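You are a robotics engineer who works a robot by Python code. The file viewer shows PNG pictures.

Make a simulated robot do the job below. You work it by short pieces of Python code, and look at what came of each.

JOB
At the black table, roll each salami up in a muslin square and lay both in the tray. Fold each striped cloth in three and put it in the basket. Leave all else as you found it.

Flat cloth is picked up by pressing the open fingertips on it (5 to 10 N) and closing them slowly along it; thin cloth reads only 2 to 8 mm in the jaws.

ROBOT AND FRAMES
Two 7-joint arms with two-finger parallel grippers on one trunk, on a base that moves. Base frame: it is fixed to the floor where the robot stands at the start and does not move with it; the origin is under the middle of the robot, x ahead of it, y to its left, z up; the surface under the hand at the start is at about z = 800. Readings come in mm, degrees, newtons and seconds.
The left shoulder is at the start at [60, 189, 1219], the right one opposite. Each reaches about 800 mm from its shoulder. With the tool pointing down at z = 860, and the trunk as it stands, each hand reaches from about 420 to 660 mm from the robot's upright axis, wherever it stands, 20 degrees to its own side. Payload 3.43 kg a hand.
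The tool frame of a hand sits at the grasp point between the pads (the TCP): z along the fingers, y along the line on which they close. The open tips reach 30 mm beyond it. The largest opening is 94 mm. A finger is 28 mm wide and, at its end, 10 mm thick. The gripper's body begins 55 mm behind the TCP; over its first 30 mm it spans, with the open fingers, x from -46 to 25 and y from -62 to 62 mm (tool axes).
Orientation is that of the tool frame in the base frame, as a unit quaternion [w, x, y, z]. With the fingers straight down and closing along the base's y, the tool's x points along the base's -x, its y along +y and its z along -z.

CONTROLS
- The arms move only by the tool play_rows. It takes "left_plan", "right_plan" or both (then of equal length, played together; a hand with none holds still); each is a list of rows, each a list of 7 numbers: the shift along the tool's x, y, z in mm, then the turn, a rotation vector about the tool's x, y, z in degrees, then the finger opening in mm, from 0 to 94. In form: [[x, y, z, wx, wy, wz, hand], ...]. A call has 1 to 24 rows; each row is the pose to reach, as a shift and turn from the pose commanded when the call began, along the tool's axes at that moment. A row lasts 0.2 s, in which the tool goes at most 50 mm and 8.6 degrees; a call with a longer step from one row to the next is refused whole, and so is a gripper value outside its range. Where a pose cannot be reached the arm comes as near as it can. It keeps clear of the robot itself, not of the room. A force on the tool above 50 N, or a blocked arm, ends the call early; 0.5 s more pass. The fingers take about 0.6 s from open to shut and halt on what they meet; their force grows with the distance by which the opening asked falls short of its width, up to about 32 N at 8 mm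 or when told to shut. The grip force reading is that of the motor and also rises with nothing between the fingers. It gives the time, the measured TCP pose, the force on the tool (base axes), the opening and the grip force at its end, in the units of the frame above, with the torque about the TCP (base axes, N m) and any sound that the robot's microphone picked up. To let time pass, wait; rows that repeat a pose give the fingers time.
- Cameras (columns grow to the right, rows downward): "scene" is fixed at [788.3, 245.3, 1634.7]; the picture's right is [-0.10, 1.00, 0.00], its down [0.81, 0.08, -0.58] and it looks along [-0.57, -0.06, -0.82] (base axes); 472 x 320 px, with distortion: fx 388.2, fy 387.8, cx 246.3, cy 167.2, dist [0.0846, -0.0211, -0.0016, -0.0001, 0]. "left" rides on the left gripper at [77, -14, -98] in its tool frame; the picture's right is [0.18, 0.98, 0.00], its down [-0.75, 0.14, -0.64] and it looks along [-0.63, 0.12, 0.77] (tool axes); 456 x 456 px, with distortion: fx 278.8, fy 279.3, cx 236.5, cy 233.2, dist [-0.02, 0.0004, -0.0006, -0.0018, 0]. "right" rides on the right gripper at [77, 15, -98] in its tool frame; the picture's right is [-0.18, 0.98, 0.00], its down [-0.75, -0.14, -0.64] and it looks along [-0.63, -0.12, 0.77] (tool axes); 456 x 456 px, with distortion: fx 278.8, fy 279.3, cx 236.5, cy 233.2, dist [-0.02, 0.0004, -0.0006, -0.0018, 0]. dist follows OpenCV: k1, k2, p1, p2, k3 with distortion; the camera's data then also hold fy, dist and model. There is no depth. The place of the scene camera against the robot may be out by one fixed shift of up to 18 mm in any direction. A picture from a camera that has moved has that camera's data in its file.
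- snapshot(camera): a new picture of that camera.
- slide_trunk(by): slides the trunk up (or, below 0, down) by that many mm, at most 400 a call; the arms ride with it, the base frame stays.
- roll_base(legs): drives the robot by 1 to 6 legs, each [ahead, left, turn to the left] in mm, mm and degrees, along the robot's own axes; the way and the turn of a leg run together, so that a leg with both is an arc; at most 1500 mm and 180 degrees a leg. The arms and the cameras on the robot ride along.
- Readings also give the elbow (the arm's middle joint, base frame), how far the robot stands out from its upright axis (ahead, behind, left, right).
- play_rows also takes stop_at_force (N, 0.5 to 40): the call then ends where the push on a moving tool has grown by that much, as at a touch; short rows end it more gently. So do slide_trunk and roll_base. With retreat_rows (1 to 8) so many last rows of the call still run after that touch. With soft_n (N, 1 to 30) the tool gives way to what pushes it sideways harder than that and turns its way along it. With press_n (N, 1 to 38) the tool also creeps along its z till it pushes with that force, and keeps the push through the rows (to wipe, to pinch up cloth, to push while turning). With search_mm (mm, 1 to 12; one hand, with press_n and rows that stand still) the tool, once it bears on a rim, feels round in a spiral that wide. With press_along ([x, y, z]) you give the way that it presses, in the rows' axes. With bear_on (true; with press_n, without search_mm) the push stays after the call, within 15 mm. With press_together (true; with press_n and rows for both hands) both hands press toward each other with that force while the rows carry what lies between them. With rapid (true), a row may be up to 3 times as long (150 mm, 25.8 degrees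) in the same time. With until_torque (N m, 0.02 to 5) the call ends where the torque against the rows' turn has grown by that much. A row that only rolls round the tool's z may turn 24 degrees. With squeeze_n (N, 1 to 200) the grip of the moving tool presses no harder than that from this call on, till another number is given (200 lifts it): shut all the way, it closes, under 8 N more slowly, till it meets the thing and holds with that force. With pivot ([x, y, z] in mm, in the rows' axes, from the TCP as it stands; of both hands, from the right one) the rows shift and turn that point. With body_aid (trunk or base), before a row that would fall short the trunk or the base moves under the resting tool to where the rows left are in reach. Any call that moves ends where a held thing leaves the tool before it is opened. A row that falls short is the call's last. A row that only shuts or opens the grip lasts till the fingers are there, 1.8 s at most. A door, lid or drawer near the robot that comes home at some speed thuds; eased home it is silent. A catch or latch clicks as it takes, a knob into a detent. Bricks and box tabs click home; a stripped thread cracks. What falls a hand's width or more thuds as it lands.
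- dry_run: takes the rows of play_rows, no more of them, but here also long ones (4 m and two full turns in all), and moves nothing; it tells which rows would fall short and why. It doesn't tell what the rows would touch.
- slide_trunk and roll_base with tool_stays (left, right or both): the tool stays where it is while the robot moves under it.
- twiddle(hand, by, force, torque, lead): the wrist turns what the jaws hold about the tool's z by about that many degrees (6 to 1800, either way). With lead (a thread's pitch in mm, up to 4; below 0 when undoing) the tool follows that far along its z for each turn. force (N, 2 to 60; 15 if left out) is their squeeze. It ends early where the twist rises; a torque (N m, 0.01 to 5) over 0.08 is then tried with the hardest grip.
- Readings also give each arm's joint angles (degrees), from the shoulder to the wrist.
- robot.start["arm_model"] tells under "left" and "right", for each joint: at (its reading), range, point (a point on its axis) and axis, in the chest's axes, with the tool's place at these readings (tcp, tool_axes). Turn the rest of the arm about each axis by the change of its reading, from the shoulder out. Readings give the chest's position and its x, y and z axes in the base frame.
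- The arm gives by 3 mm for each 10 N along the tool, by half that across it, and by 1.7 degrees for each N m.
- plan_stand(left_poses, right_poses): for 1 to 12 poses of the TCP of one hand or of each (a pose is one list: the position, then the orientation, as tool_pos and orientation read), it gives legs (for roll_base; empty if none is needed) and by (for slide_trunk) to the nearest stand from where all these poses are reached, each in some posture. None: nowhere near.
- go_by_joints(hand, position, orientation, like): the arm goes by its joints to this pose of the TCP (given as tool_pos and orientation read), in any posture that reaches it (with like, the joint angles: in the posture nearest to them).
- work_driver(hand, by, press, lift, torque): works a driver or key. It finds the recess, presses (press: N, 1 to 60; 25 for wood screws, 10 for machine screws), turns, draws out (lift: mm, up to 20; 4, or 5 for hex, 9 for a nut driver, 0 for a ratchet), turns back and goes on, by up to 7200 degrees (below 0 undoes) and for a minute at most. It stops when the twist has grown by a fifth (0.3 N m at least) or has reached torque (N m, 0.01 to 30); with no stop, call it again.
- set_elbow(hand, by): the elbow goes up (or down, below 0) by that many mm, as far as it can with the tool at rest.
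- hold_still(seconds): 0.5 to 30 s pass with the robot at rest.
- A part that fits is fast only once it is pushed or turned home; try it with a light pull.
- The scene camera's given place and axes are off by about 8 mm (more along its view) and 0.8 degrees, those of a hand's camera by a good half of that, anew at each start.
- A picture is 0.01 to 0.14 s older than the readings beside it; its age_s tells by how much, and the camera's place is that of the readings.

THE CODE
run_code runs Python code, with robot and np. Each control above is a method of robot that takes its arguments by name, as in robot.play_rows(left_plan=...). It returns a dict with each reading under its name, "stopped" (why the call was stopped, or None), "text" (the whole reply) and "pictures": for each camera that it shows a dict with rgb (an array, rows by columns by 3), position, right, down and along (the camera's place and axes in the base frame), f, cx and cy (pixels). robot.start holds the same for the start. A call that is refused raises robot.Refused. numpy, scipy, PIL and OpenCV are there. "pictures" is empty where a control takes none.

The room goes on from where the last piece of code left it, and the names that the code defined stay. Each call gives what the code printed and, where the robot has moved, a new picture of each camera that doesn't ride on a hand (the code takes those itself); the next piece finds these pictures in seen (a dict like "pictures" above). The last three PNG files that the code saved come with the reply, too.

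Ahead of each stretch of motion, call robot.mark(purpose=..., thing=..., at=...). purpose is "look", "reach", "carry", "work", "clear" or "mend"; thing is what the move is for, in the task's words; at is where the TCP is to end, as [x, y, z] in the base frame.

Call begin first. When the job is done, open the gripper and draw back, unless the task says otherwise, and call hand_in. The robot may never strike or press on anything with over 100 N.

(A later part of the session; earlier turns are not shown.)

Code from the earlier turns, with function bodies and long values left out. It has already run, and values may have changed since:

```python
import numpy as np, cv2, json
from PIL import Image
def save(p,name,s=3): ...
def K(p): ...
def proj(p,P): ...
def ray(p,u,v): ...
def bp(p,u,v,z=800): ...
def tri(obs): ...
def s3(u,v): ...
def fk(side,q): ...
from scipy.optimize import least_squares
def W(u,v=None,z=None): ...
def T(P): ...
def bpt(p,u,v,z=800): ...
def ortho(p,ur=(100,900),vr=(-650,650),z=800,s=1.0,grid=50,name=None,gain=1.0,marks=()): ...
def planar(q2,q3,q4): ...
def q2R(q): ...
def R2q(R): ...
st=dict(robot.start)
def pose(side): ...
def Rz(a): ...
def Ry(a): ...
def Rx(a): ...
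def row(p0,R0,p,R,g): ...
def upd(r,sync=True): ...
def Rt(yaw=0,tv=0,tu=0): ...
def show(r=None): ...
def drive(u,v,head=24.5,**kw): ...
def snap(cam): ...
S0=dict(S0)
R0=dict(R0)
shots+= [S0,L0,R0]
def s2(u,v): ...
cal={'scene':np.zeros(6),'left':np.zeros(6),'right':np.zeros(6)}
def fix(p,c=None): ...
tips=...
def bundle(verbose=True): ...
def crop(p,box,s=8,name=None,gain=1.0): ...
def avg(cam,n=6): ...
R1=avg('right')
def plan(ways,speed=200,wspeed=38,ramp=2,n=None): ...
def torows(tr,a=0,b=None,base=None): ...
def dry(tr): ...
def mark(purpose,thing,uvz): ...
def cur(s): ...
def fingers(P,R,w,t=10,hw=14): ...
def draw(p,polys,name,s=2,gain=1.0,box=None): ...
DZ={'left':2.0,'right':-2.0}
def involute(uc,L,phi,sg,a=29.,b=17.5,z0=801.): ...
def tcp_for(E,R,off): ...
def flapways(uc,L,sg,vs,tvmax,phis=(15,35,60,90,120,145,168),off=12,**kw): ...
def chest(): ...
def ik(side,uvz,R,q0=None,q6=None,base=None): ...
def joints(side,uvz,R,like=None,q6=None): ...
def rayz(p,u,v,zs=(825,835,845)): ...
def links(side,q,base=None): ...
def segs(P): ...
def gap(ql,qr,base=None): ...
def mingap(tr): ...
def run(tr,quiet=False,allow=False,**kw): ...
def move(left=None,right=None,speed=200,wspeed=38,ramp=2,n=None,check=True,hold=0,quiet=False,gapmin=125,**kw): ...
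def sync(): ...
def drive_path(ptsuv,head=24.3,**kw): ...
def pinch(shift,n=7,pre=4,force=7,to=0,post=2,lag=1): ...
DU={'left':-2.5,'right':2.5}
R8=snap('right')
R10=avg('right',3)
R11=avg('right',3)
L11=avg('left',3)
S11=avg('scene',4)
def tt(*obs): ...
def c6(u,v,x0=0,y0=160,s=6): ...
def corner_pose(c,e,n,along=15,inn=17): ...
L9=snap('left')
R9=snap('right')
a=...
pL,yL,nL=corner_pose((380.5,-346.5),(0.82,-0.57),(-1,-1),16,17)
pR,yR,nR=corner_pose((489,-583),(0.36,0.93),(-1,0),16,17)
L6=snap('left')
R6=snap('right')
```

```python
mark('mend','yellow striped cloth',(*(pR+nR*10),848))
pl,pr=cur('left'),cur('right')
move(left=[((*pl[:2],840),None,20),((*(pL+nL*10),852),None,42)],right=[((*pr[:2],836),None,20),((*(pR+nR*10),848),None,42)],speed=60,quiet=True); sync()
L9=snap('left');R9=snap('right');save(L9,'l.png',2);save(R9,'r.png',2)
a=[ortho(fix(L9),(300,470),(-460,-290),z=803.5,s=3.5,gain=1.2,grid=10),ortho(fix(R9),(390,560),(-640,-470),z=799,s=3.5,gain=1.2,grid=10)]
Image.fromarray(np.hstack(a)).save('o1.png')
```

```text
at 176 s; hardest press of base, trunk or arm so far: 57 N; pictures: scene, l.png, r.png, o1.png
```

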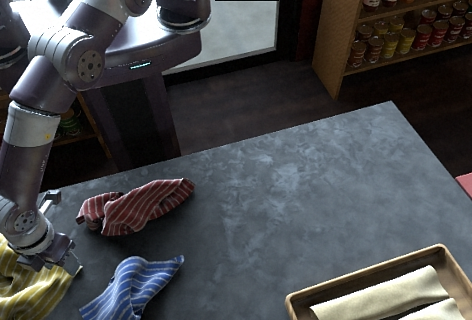

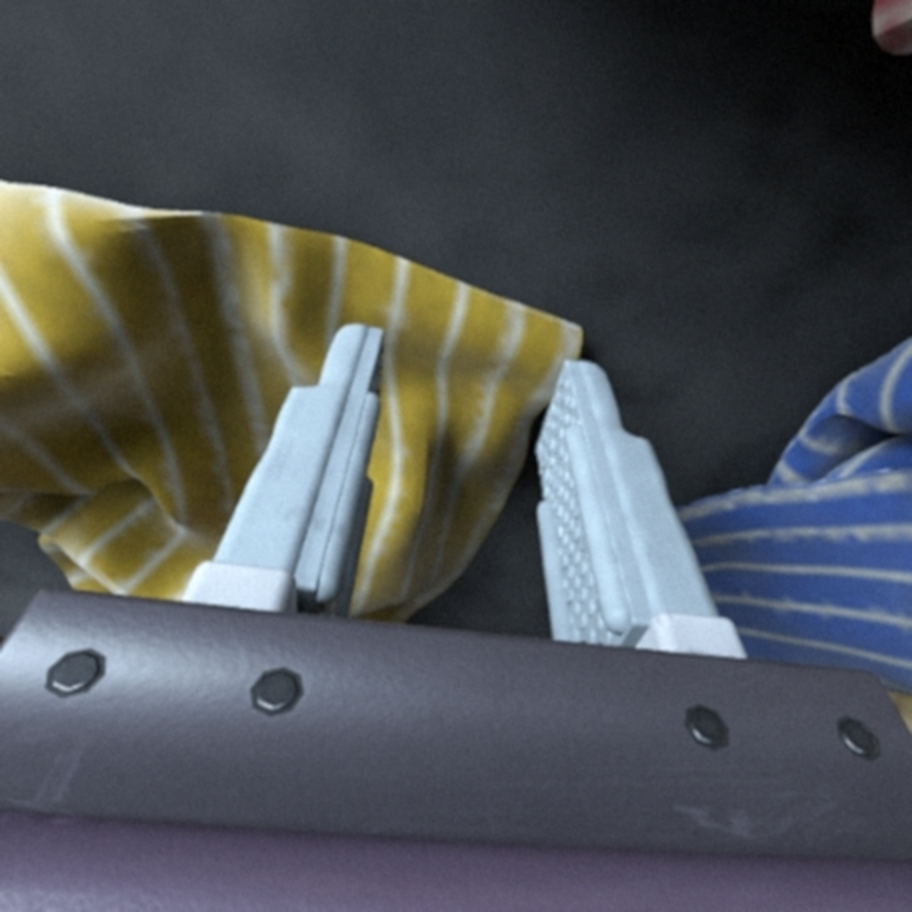

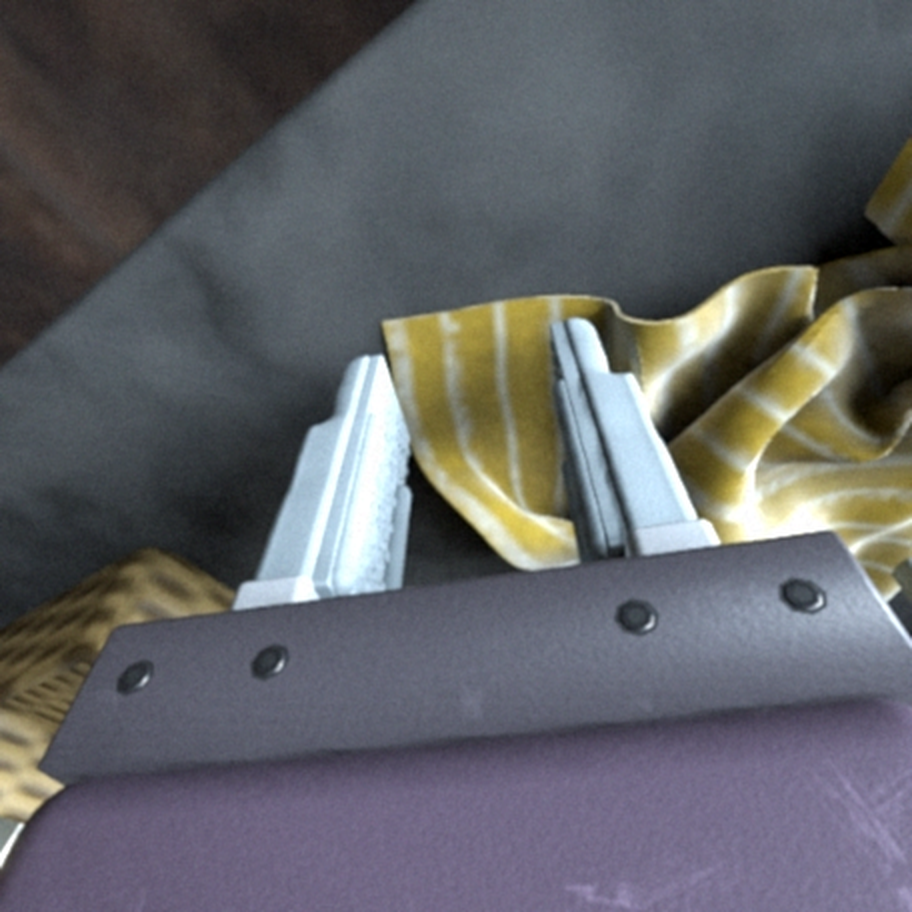

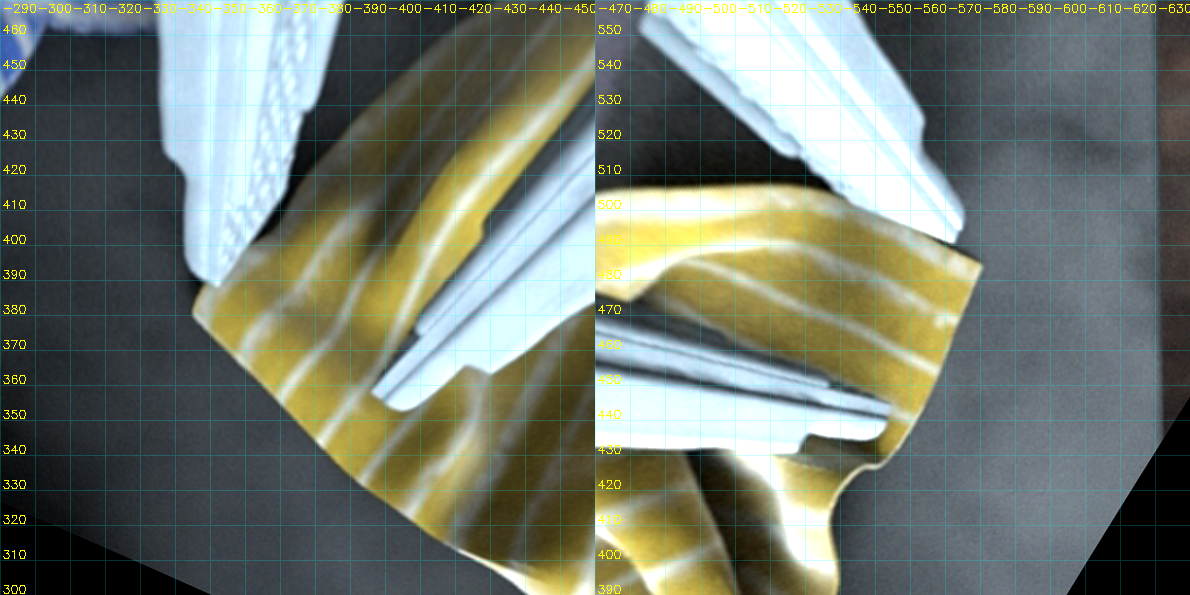

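```python
pL,yL,nL=corner_pose((380.5,-345.5),(0.78,-0.63),(-1,-1),16,29); pR,yR,nR=corner_pose((484,-580),(0.43,0.9),(-1,0),16,29)
move(left=[((*pL,837),Rt(yL),42)],right=[((*pR,832.5),Rt(yR),42)],speed=60,quiet=True)
r=pinch({'left':(*(nL*4),0),'right':(*(nR*4),0)},n=10,pre=4,force=8)
L6=snap('left');R6=snap('right');save(L6,'l.png',2);save(R6,'r.png',2)
```

```text
left uvz [ 372.7 -382.3  833.4] z-axis [ 0.  0. -1.] F [-0.1  1.6  7.9] w 4.7 gf 31.4 q [-48  79  18  35   0  48   8]
right uvz [ 463.1 -551.5  828.4] z-axis [ 0.01 -0.01 -1.  ] F [ 0.7 -1.1  8.6] w 2.5 gf 31.6 q [ 22  74   9  66  -1  30 -86]
base [ -51. -177.] 24.2 chest z 1217.7 t 182.2
   left joints allow a turn about the tool's z of : [180.0, -160.0]
   right joints allow a turn about the tool's z of : [260.0, -80.0]
   hardest press of base, trunk or arm so far : 57 N
   stops so far : 2
at 182 s; hardest press of base, trunk or arm so far: 57 N; pictures: scene, l.png, r.png
```

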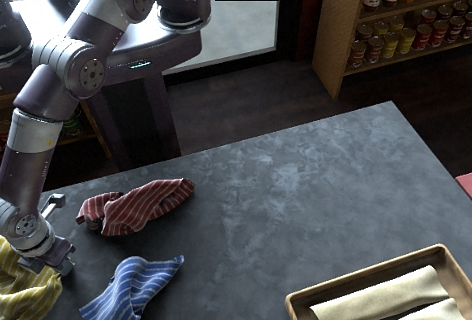

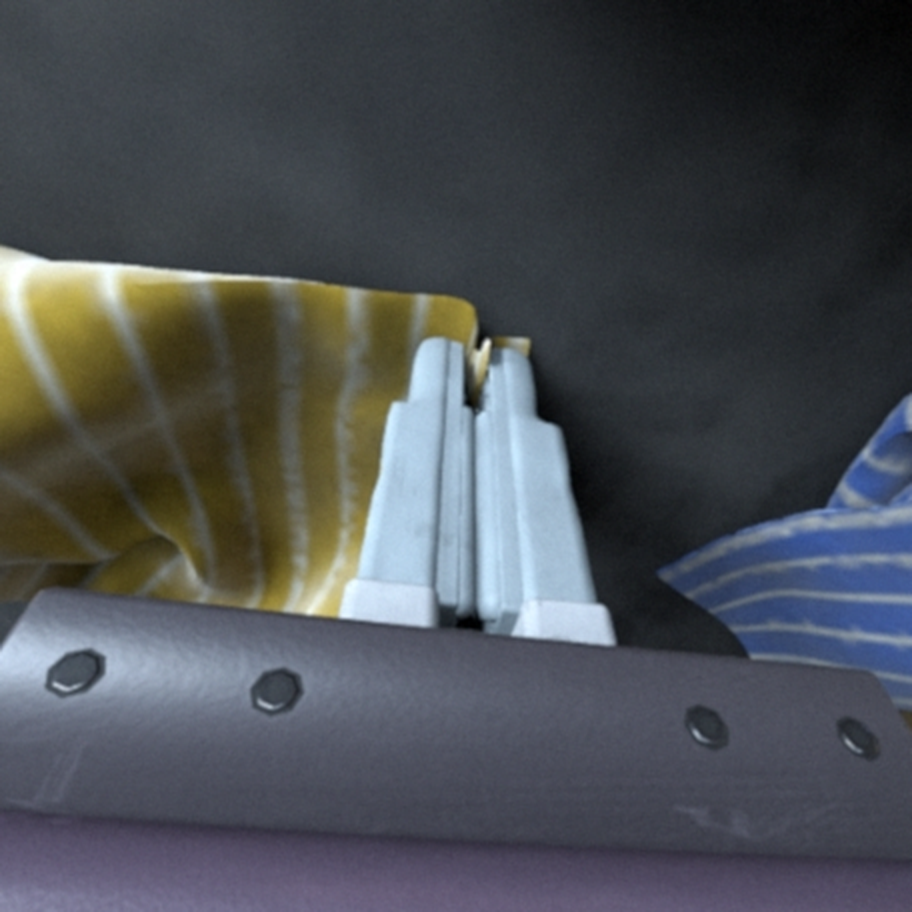

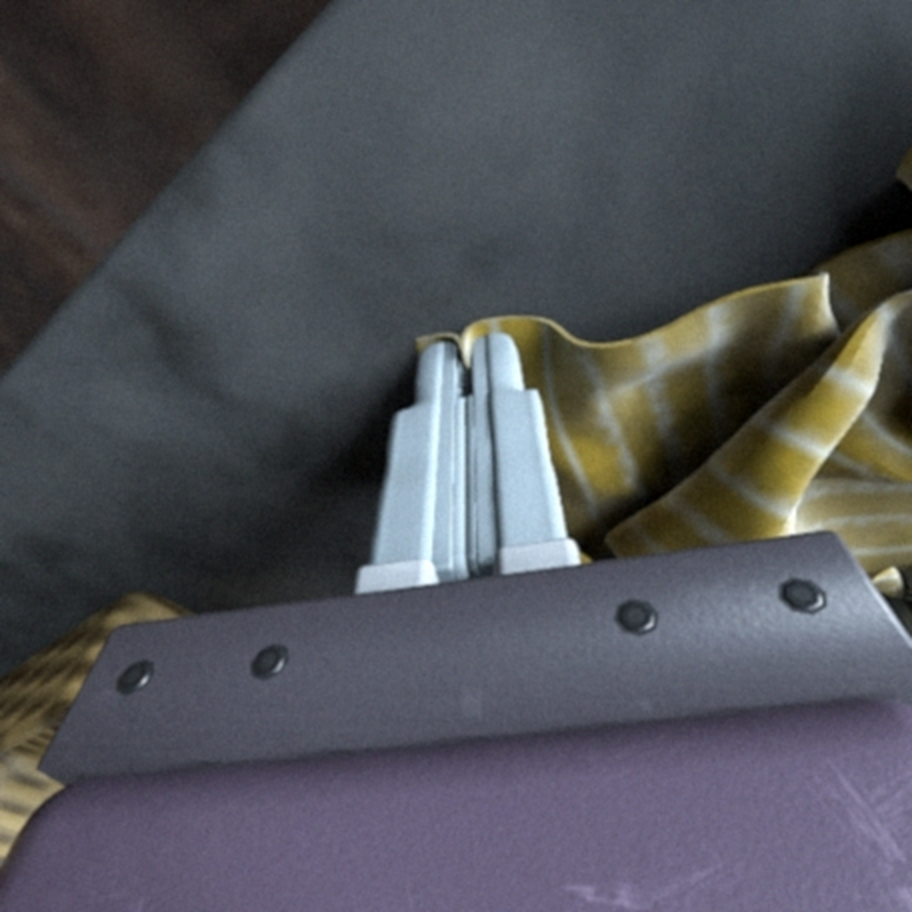

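```python
mark('carry','yellow striped cloth',(400,-550,1150))
move(left=[((374,-378,865),None,None),((375,-335,990),Rt(-80),None)],right=[((460,-552,860),None,None),((405,-555,986),Rt(88),None)],speed=130,quiet=True)
r=upd(robot.slide_trunk(by=150)); show(r)
L6=snap('left');R6=snap('right');S6=avg('scene',2);save(L6,'l.png',2);save(R6,'r.png',2)
```

```text
left uvz [ 375.6 -333.7 1137.9] z-axis [-0. -0. -1.] F [-0.1  0.4  0.2] w 4.3 gf 32.5 q [-44  44  28  59   0  49 -37]
right uvz [ 404.5 -555.5 1134.3] z-axis [-0.01  0.01 -1.  ] F [-0.5  0.2 -0.2] w 2.5 gf 32.1 q [  26   43   11   93    0   33 -114]
base [ -51. -177.] 24.2 chest z 1367.5 t 187.1
   hardest press of base, trunk or arm so far : 57 N
   stops so far : 2
at 188 s; hardest press of base, trunk or arm so far: 57 N; pictures: scene, l.png, r.png
```

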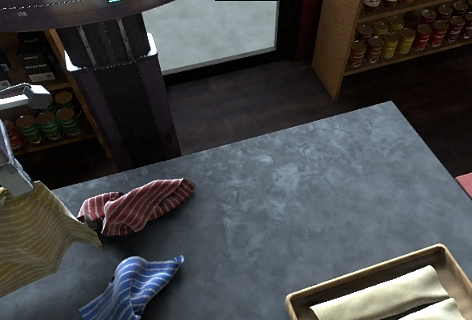

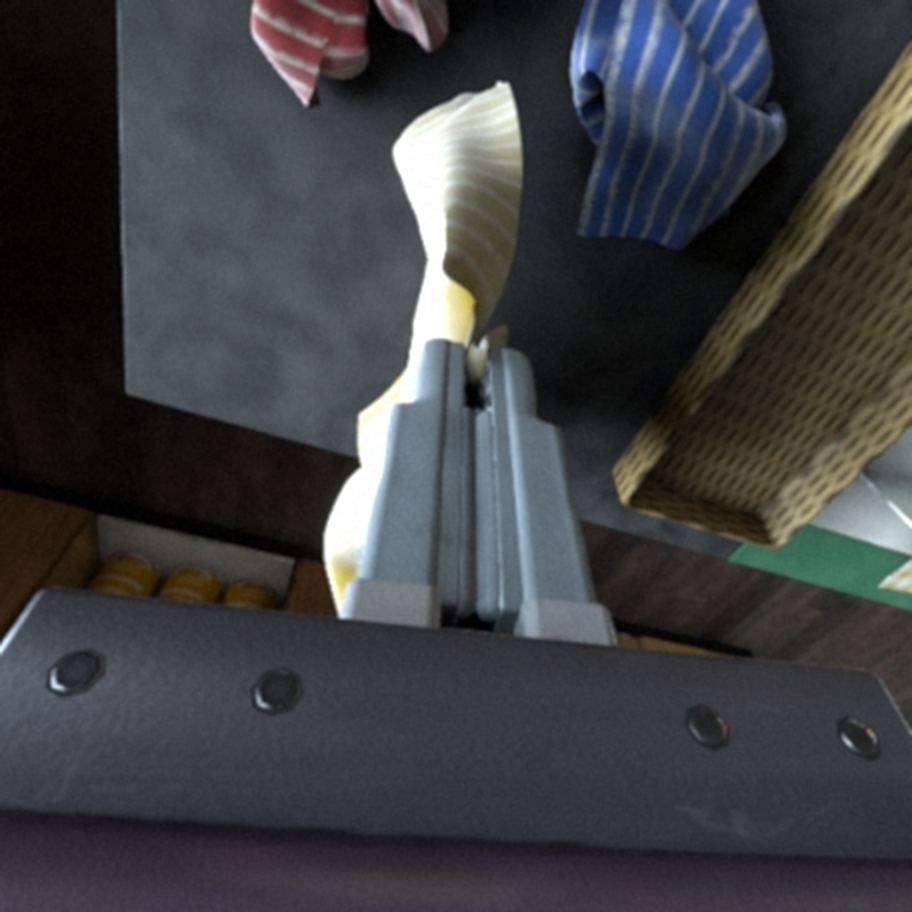

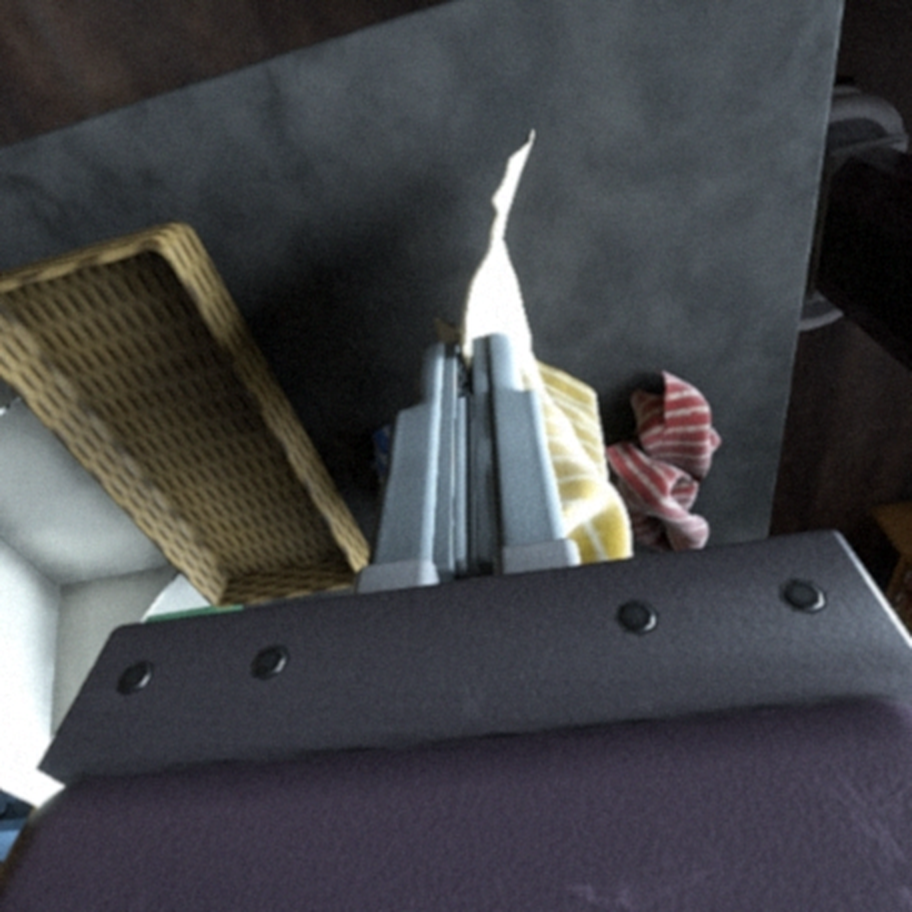

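```python
print('bottom corner',tt((L6,*s2(503,82)),(S6,101,249)))
mark('carry','yellow striped cloth',(420,-295,1170))
move(left=[((385,-300,1172),Rt(-86),None),((420,-60,1174),Rt(-90),None)],right=[((402,-525,1168),Rt(90),None),((423,-294,1170),Rt(90),None)],speed=160,quiet=True)
r=move(left=[((420,-35,1174),None,None)],right=[((423,-319,1170),None,None)],speed=14,ramp=0,stop_at_force=1.5)
L6=snap('left');R6=snap('right');S6=avg('scene',2);save(S6,'scene.png',3);save(L6,'l.png',2);save(R6,'r.png',2)
```

```text
bottom corner (array([ 375.2, -291.4,  849.8]), [array([-0.7,  7.3]), array([ 3.3, -1.7])])
STOPPED: stopped in row 7 (left hand): the force on the tool changed by as much as was asked; the commanded pose now lies on the row's line, as far along as the tool got
left uvz [ 418.9  -45.4 1174.6] z-axis [-0. -0. -1.] F [-0.3 -0.5 -0.1] w 4.3 gf 31.9 q [ -8  21  38  82   0  39 -82]
right uvz [ 422.9 -308.5 1170.5] z-axis [ 0.01 -0.   -1.  ] F [-0.3  1.2 -0.2] w 2.5 gf 32.3 q [ -8  34  13  98   0  34 -82]
base [ -51. -177.] 24.2 chest z 1367.5 t 194.2
   left joints allow a turn about the tool's z of : [90.0, -250.0]
   right joints allow a turn about the tool's z of : [250.0, -90.0]
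   hardest press of base, trunk or arm so far : 57 N
   stops so far : 2
   stopped in row 7 (left hand) : the force on the tool changed by as much as was asked; the commanded pose now lies on the row's line, as far along as the tool got
at 195 s; hardest press of base, trunk or arm so far: 57 N; pictures: scene, scene.png, l.png, r.png
```

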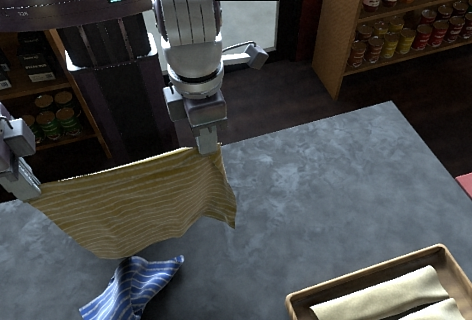

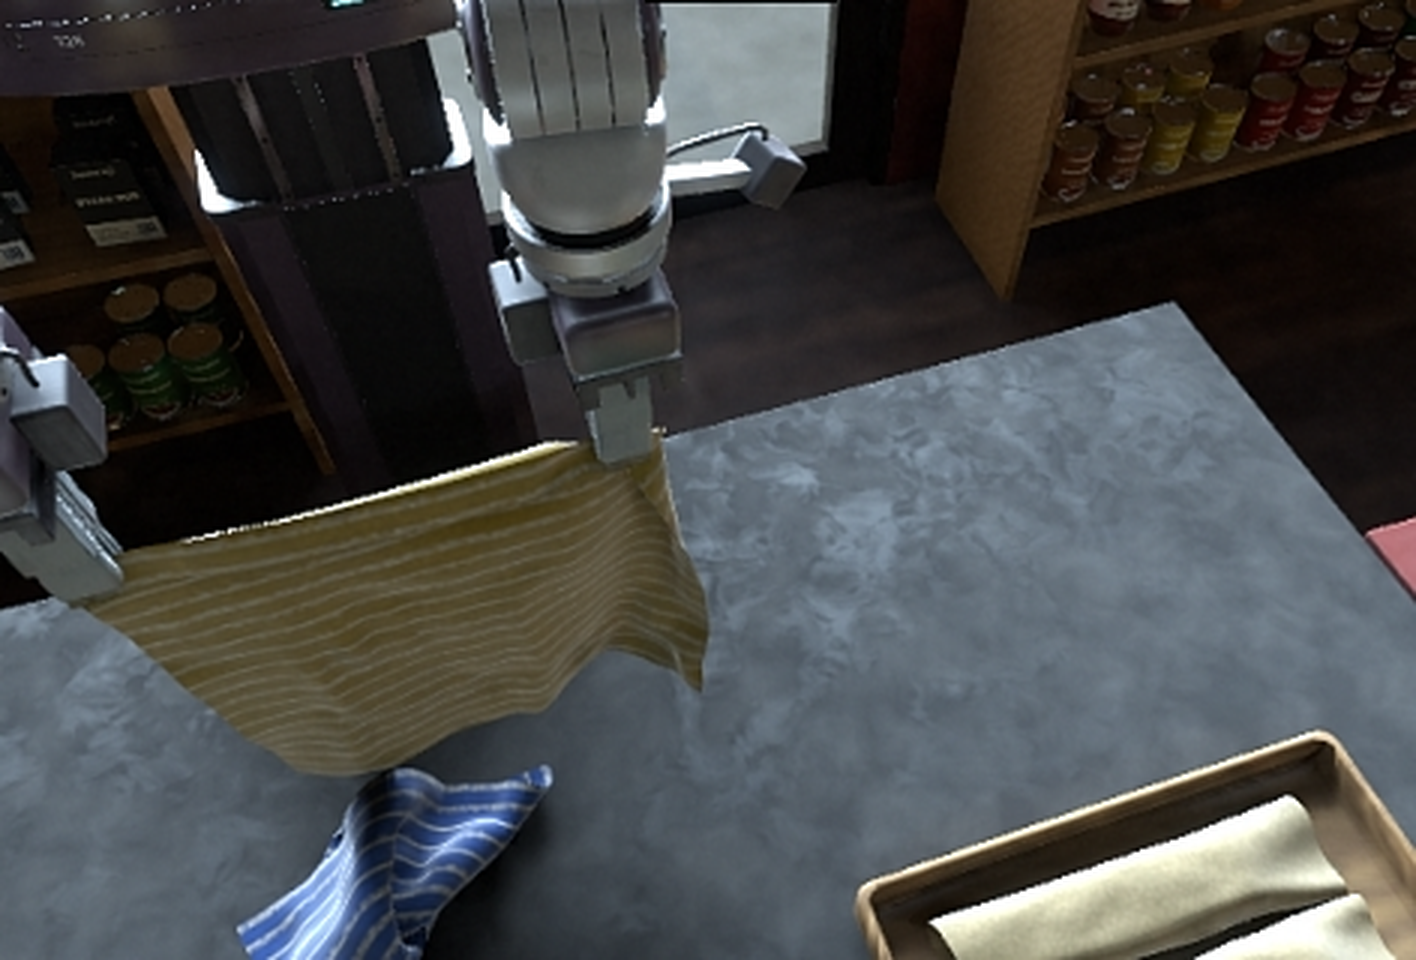

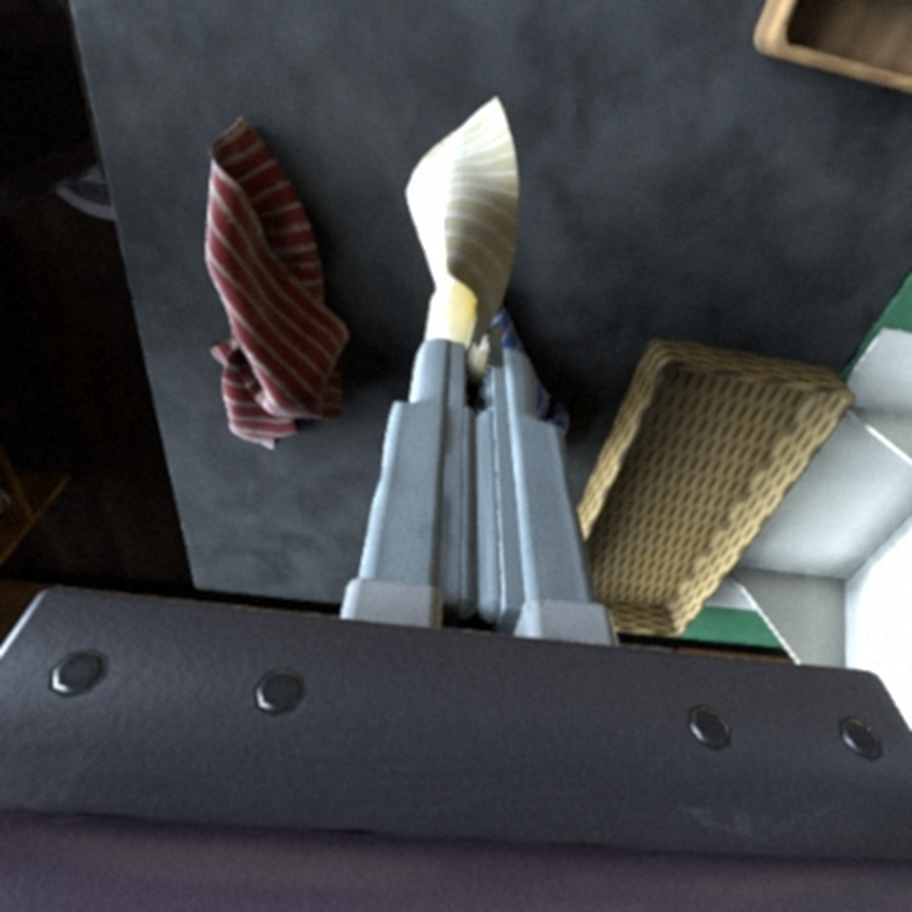

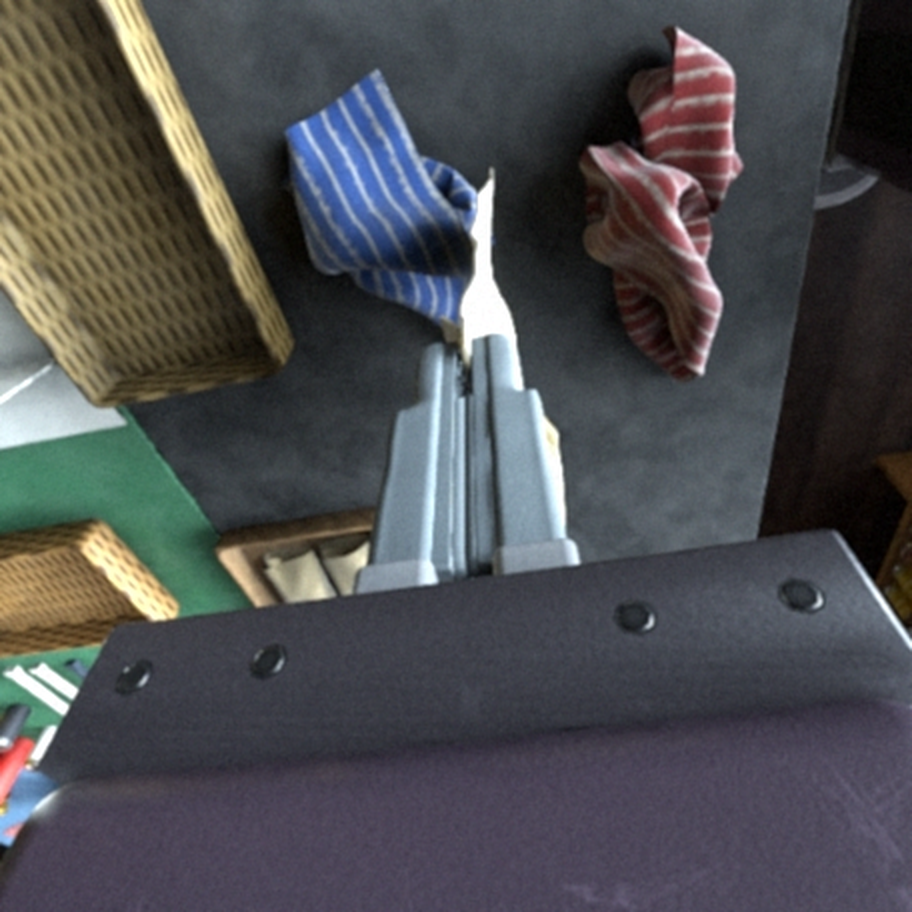

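```python
mark('carry','yellow striped cloth',(410,20,1170))
r=drive_path([(-55,150)]); sync()
pl,pr=cur('left'),cur('right'); print(pl,pr,np.linalg.norm(pl-pr))
vc=150; hs=131.3
def both(seq,vc,hs,yaws=(-90,90),g=None,du=1.0):
    return {s:[((w[0]+DU[s]*du,vc+sg*(w[2] if len(w)>2 and w[2] else hs),w[1]+30+DZ[s]),Rt(y),(w[3] if len(w)>3 else g)) for w in seq] for s,sg,y in(('left',1,yaws[0]),('right',-1,yaws[1]))}
ways=both([(500,1110),(538,1078),(534,1056),(492,1012),(400,925),(300,848),(235,822),(192,816)],vc,hs,du=.7)
tr=plan(ways,speed=140); print(len(tr['left']),dry(tr)); print(mingap(tr)[0])
```

```text
left uvz [ 416.4  283.8 1174.5] z-axis [-0.  0. -1.] F [-0.2 -0.5  0.9] w 4.3 gf 32.2 q [ -8  21  38  82   0  39 -82]
right uvz [ 420.1   20.5 1169.6] z-axis [ 0.  0. -1.] F [ 0.   1.7 -0.1] w 2.5 gf 32.1 q [ -8  34  13  98   0  34 -82]
base [-51. 157.] 24.2 chest z 1367.7 t 197.6
   hardest press of base, trunk or arm so far : 57 N
   stops so far : 2
[ 416.4168715   283.76037273 1174.5       ] [ 420.06223233   20.51928296 1169.6       ] 263.31192529013947
23 every row is in reach
[263.  262.6 262.6 262.6 262.6 262.6 262.6 262.6 257.5 244.  225.  220.1]
at 198 s; hardest press of base, trunk or arm so far: 57 N; pictures: scene
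```

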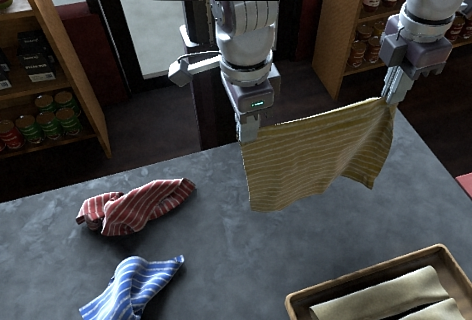

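```python
mark('work','yellow striped cloth',(194,19,844))
move(**both([(490,1115),(532,1072)],vc,hs,du=.7),speed=130,quiet=True)
move(**both([(524,1052),(485,1010),(400,928),(300,850),(235,823),(192,816)],vc,hs,du=.7),speed=140)
L6=snap('left');R6=snap('right');S6=avg('scene',3);save(L6,'l.png',2);save(R6,'r.png',2)
ortho(fix(S6),(130,600),(-80,400),z=803,s=2.2,gain=1.2,grid=20,name='o1.png');
```

```text
left uvz [190.5 282.5 847.5] z-axis [-0. -0. -1.] F [-0.2 -0.9  0.5] w 4.3 gf 32.1 q [-18  64  60  76   0 -21 -71]
right uvz [193.7  20.  844.5] z-axis [-0. -0. -1.] F [-0.   1.7  0.3] w 2.5 gf 31.8 q [-17  73  44  88   0 -26 -73]
base [-51. 157.] 24.2 chest z 1365.9 t 205.0
   left joints allow a turn about the tool's z of : [100.0, -240.0]
   right joints allow a turn about the tool's z of : [240.0, -90.0]
   hardest press of base, trunk or arm so far : 57 N
   stops so far : 2
at 205 s; hardest press of base, trunk or arm so far: 57 N; pictures: scene, l.png, r.png, o1.png
```

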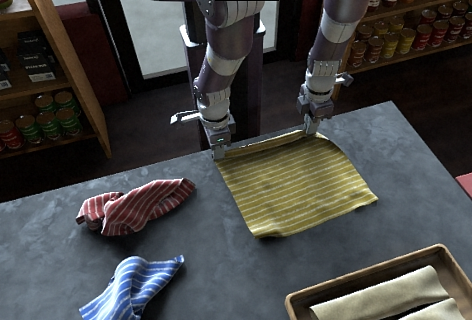

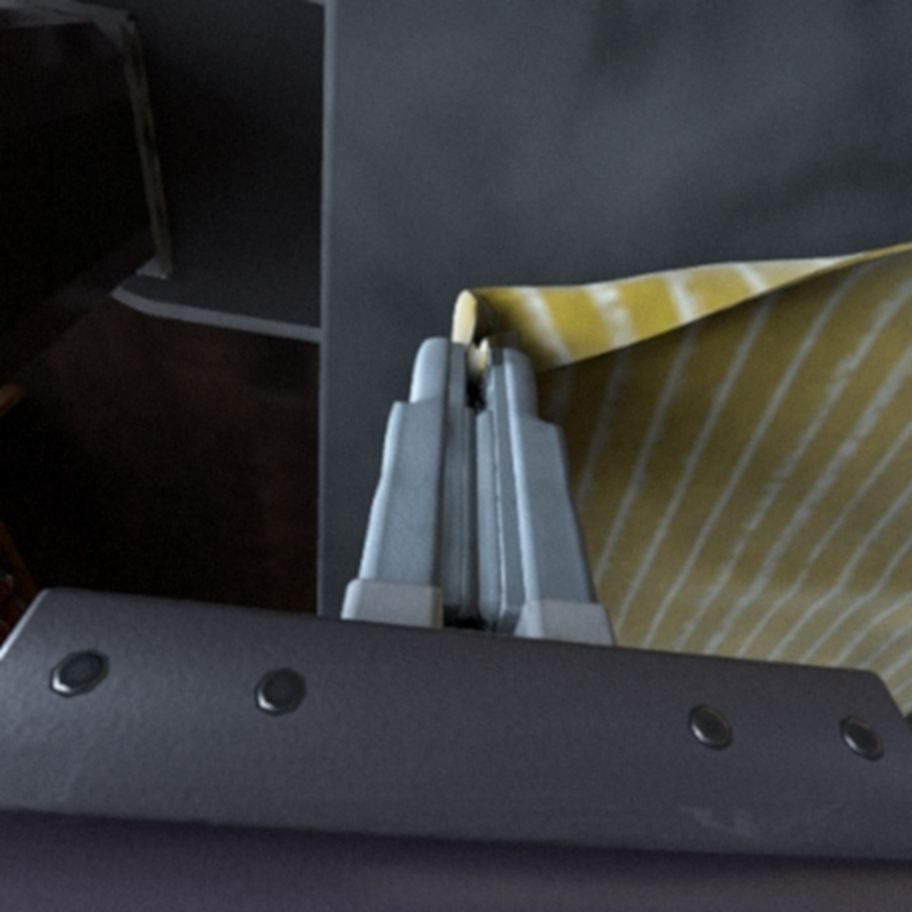

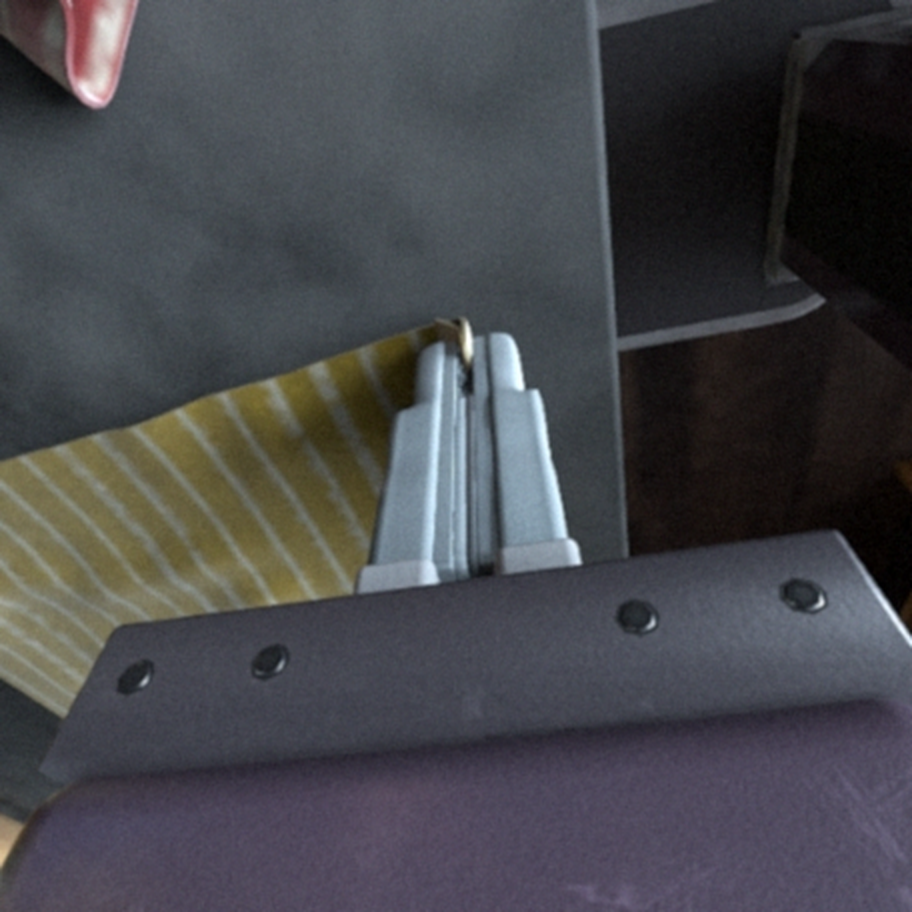

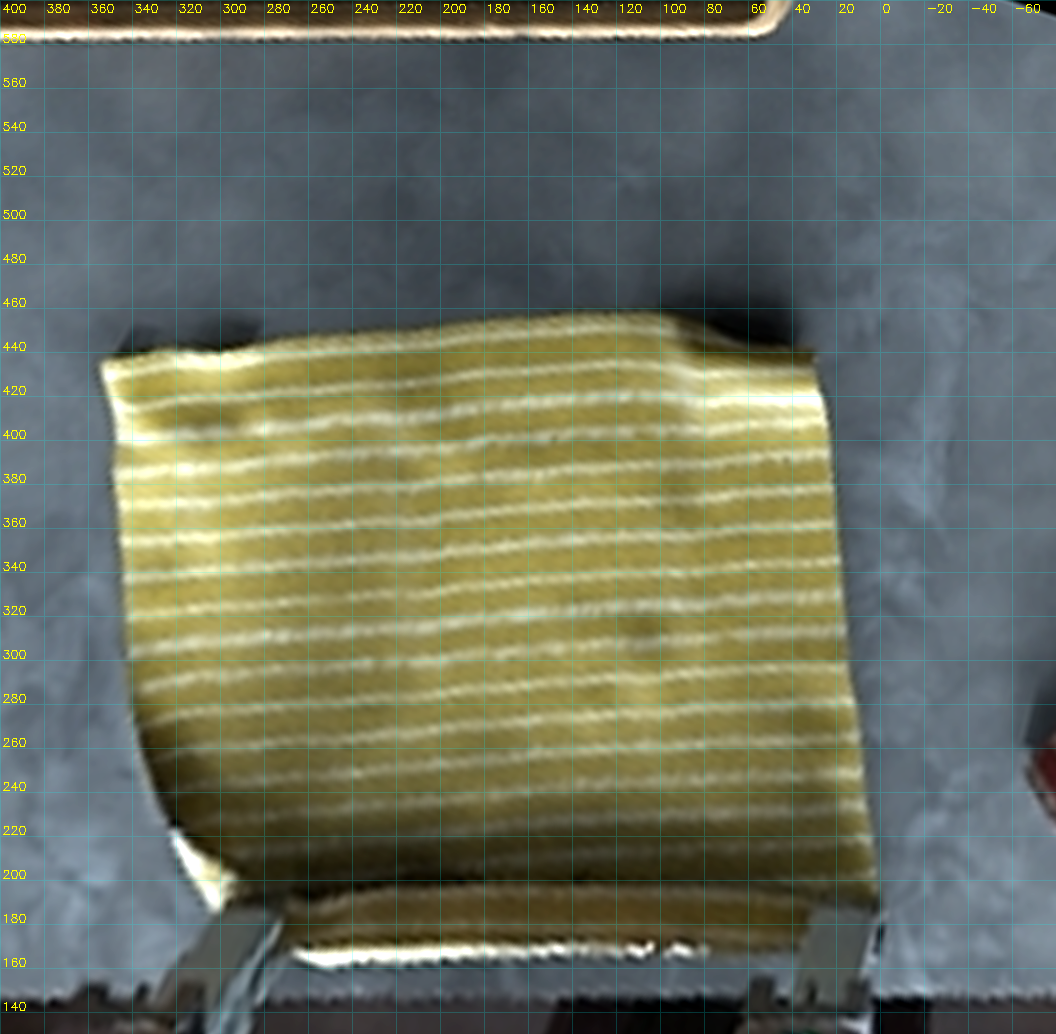

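```python
c5=lambda u,v,x0,y0:(x0+(u+.5)/5-.5,y0+(v+.5)/5-.5)
obs=[((176.5,-40,801),c5(123,251,170,110)),((179,242.5,801),c5(615,128,170,110)),((459.5,228,801),s3(1005,664)),((456.5,-53.5,801),s3(668,769)),
     ((458,541,801),s3(1350,556)),((458,258,801),s3(1036,651)),((178.5,549,801),c5(520,155,290,80)),((179.5,267,801),c5(60,267,290,80)),
     ((383,-348,802),c6(492,645)),((472,-362,802),c6(472,897))]
def f(x):
    c={'scene':x}; r=list(x[:3]/12)+list(x[3:]/.6); q=fix(S0,c)
    for P,uv in obs: r+=list((proj(q,W(np.array(P,float)))-uv)/0.7)
    for p,s,sg,uv in tips:
        P,R=p['tools'][s]; r+=list((proj(q,P+R@[0,sg*52,30])-uv)/3)
    return np.array(r)
o=least_squares(f,cal['scene'],loss='soft_l1'); print(o.x.round(2),f(o.x)[6:].round(1)); cal['scene']=o.x
ortho(fix(S6),(130,520),(-40,400),z=802,s=2.6,gain=1.2,grid=20,name='o1.png');
a=[ortho(fix(L6),(150,320),(180,360),z=803.5,s=3,gain=1.4,grid=10),ortho(fix(R6),(150,320),(-30,150),z=799.5,s=3,gain=1.4,grid=10)]
Image.fromarray(np.hstack(a)).save('o2.png')
```

```text
[-11.44  -4.74   5.59   0.47  -0.14   0.38] [ 2.5  0.7  2.4 -0.4 -0.6  0.4 -2.6 -0.4 -0.6  0.8  0.6  0.7 -1.8 -3.1
  1.2 -0.2  0.4  0.2 -0.5  0.1  0.6 -0.5  0.4 -0.5  0.1 -0.3 -0.3  0.
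 -0.2 -1.  -0.5 -0.8 -0.4 -0.3]
at 205 s; hardest press of base, trunk or arm so far: 57 N; pictures: o1.png, o2.png
```

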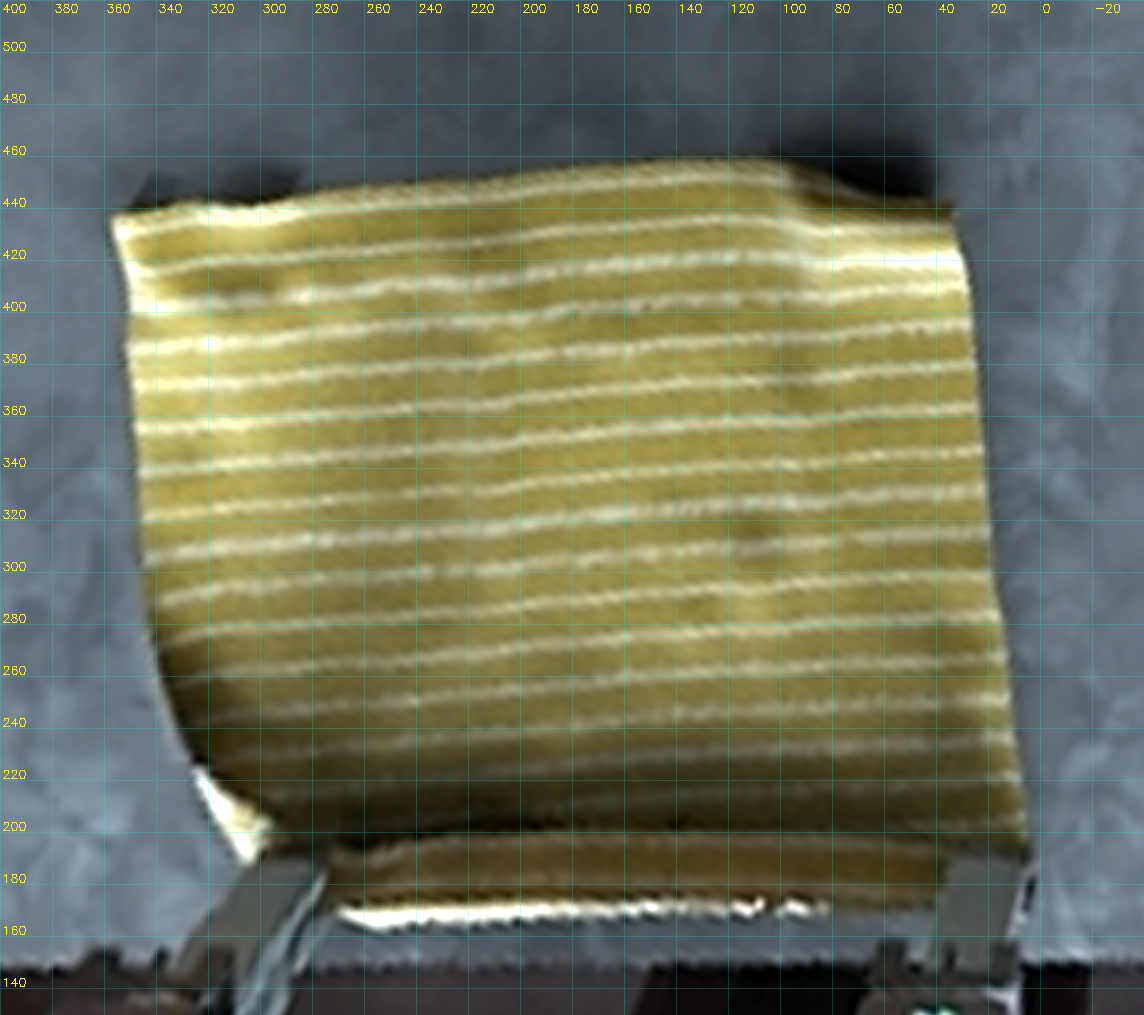

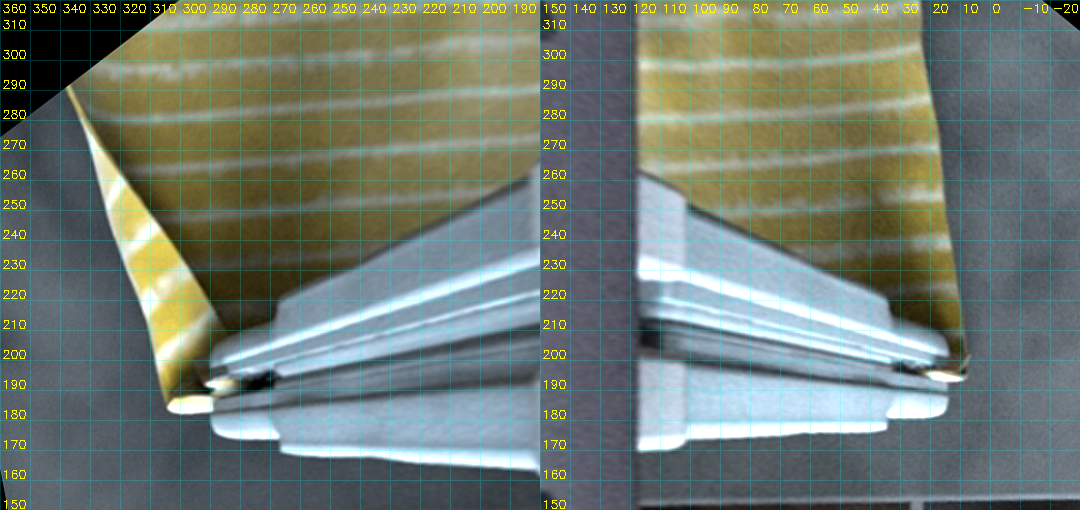

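```python
sync()
def arc(s,p0,p1,h,z1,n=5):
    p0=np.array(p0,float);p1=np.array(p1,float);w=[]
    for a in np.linspace(0,np.pi,n+2)[1:]:
        t=(1-np.cos(a))/2; q=p0[:2]+(p1-p0[:2])*t; z=p0[2]+(z1+30+DZ[s]-p0[2])*t+h*np.sin(a)
        w.append(((*q,z),None,None))
    return w
wl=arc('left',cur('left'),(268,288),32,807); wr=arc('right',cur('right'),(311,29),46,807)
wl=[(p,Rt(-90+4.3*(i+1)/6),g) for i,(p,R,g) in enumerate(wl)]; wr=[(p,Rt(90+4.3*(i+1)/6),g) for i,(p,R,g) in enumerate(wr)]
mark('work','yellow striped cloth',wr[-1][0])
move(left=wl,right=wr,speed=80)
S6=avg('scene',2);L6=snap('left');R6=snap('right');save(L6,'l.png',2);save(R6,'r.png',2)
ortho(fix(S6),(130,520),(-40,400),z=802,s=2.4,gain=1.3,grid=20,name='o1.png');
```

```text
left uvz [267.4 287.5 839.8] z-axis [ 0. -0. -1.] F [-0.3 -0.7  0.4] w 4.3 gf 31.6 q [-12  68  52  69   1  -9 -75]
right uvz [310.1  29.7 835.4] z-axis [-0.  0. -1.] F [-1.3  0.7  3. ] w 2.5 gf 32.0 q [-12  78  32  75  -1  -5 -82]
base [-51. 157.] 24.2 chest z 1365.9 t 208.2
   left joints allow a turn about the tool's z of : [90.0, -360.0]
   right joints allow a turn about the tool's z of : [360.0, -250.0]
   hardest press of base, trunk or arm so far : 57 N
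   stops so far : 2
at 208 s; hardest press of base, trunk or arm so far: 57 N; pictures: scene, l.png, r.png, o1.png
```

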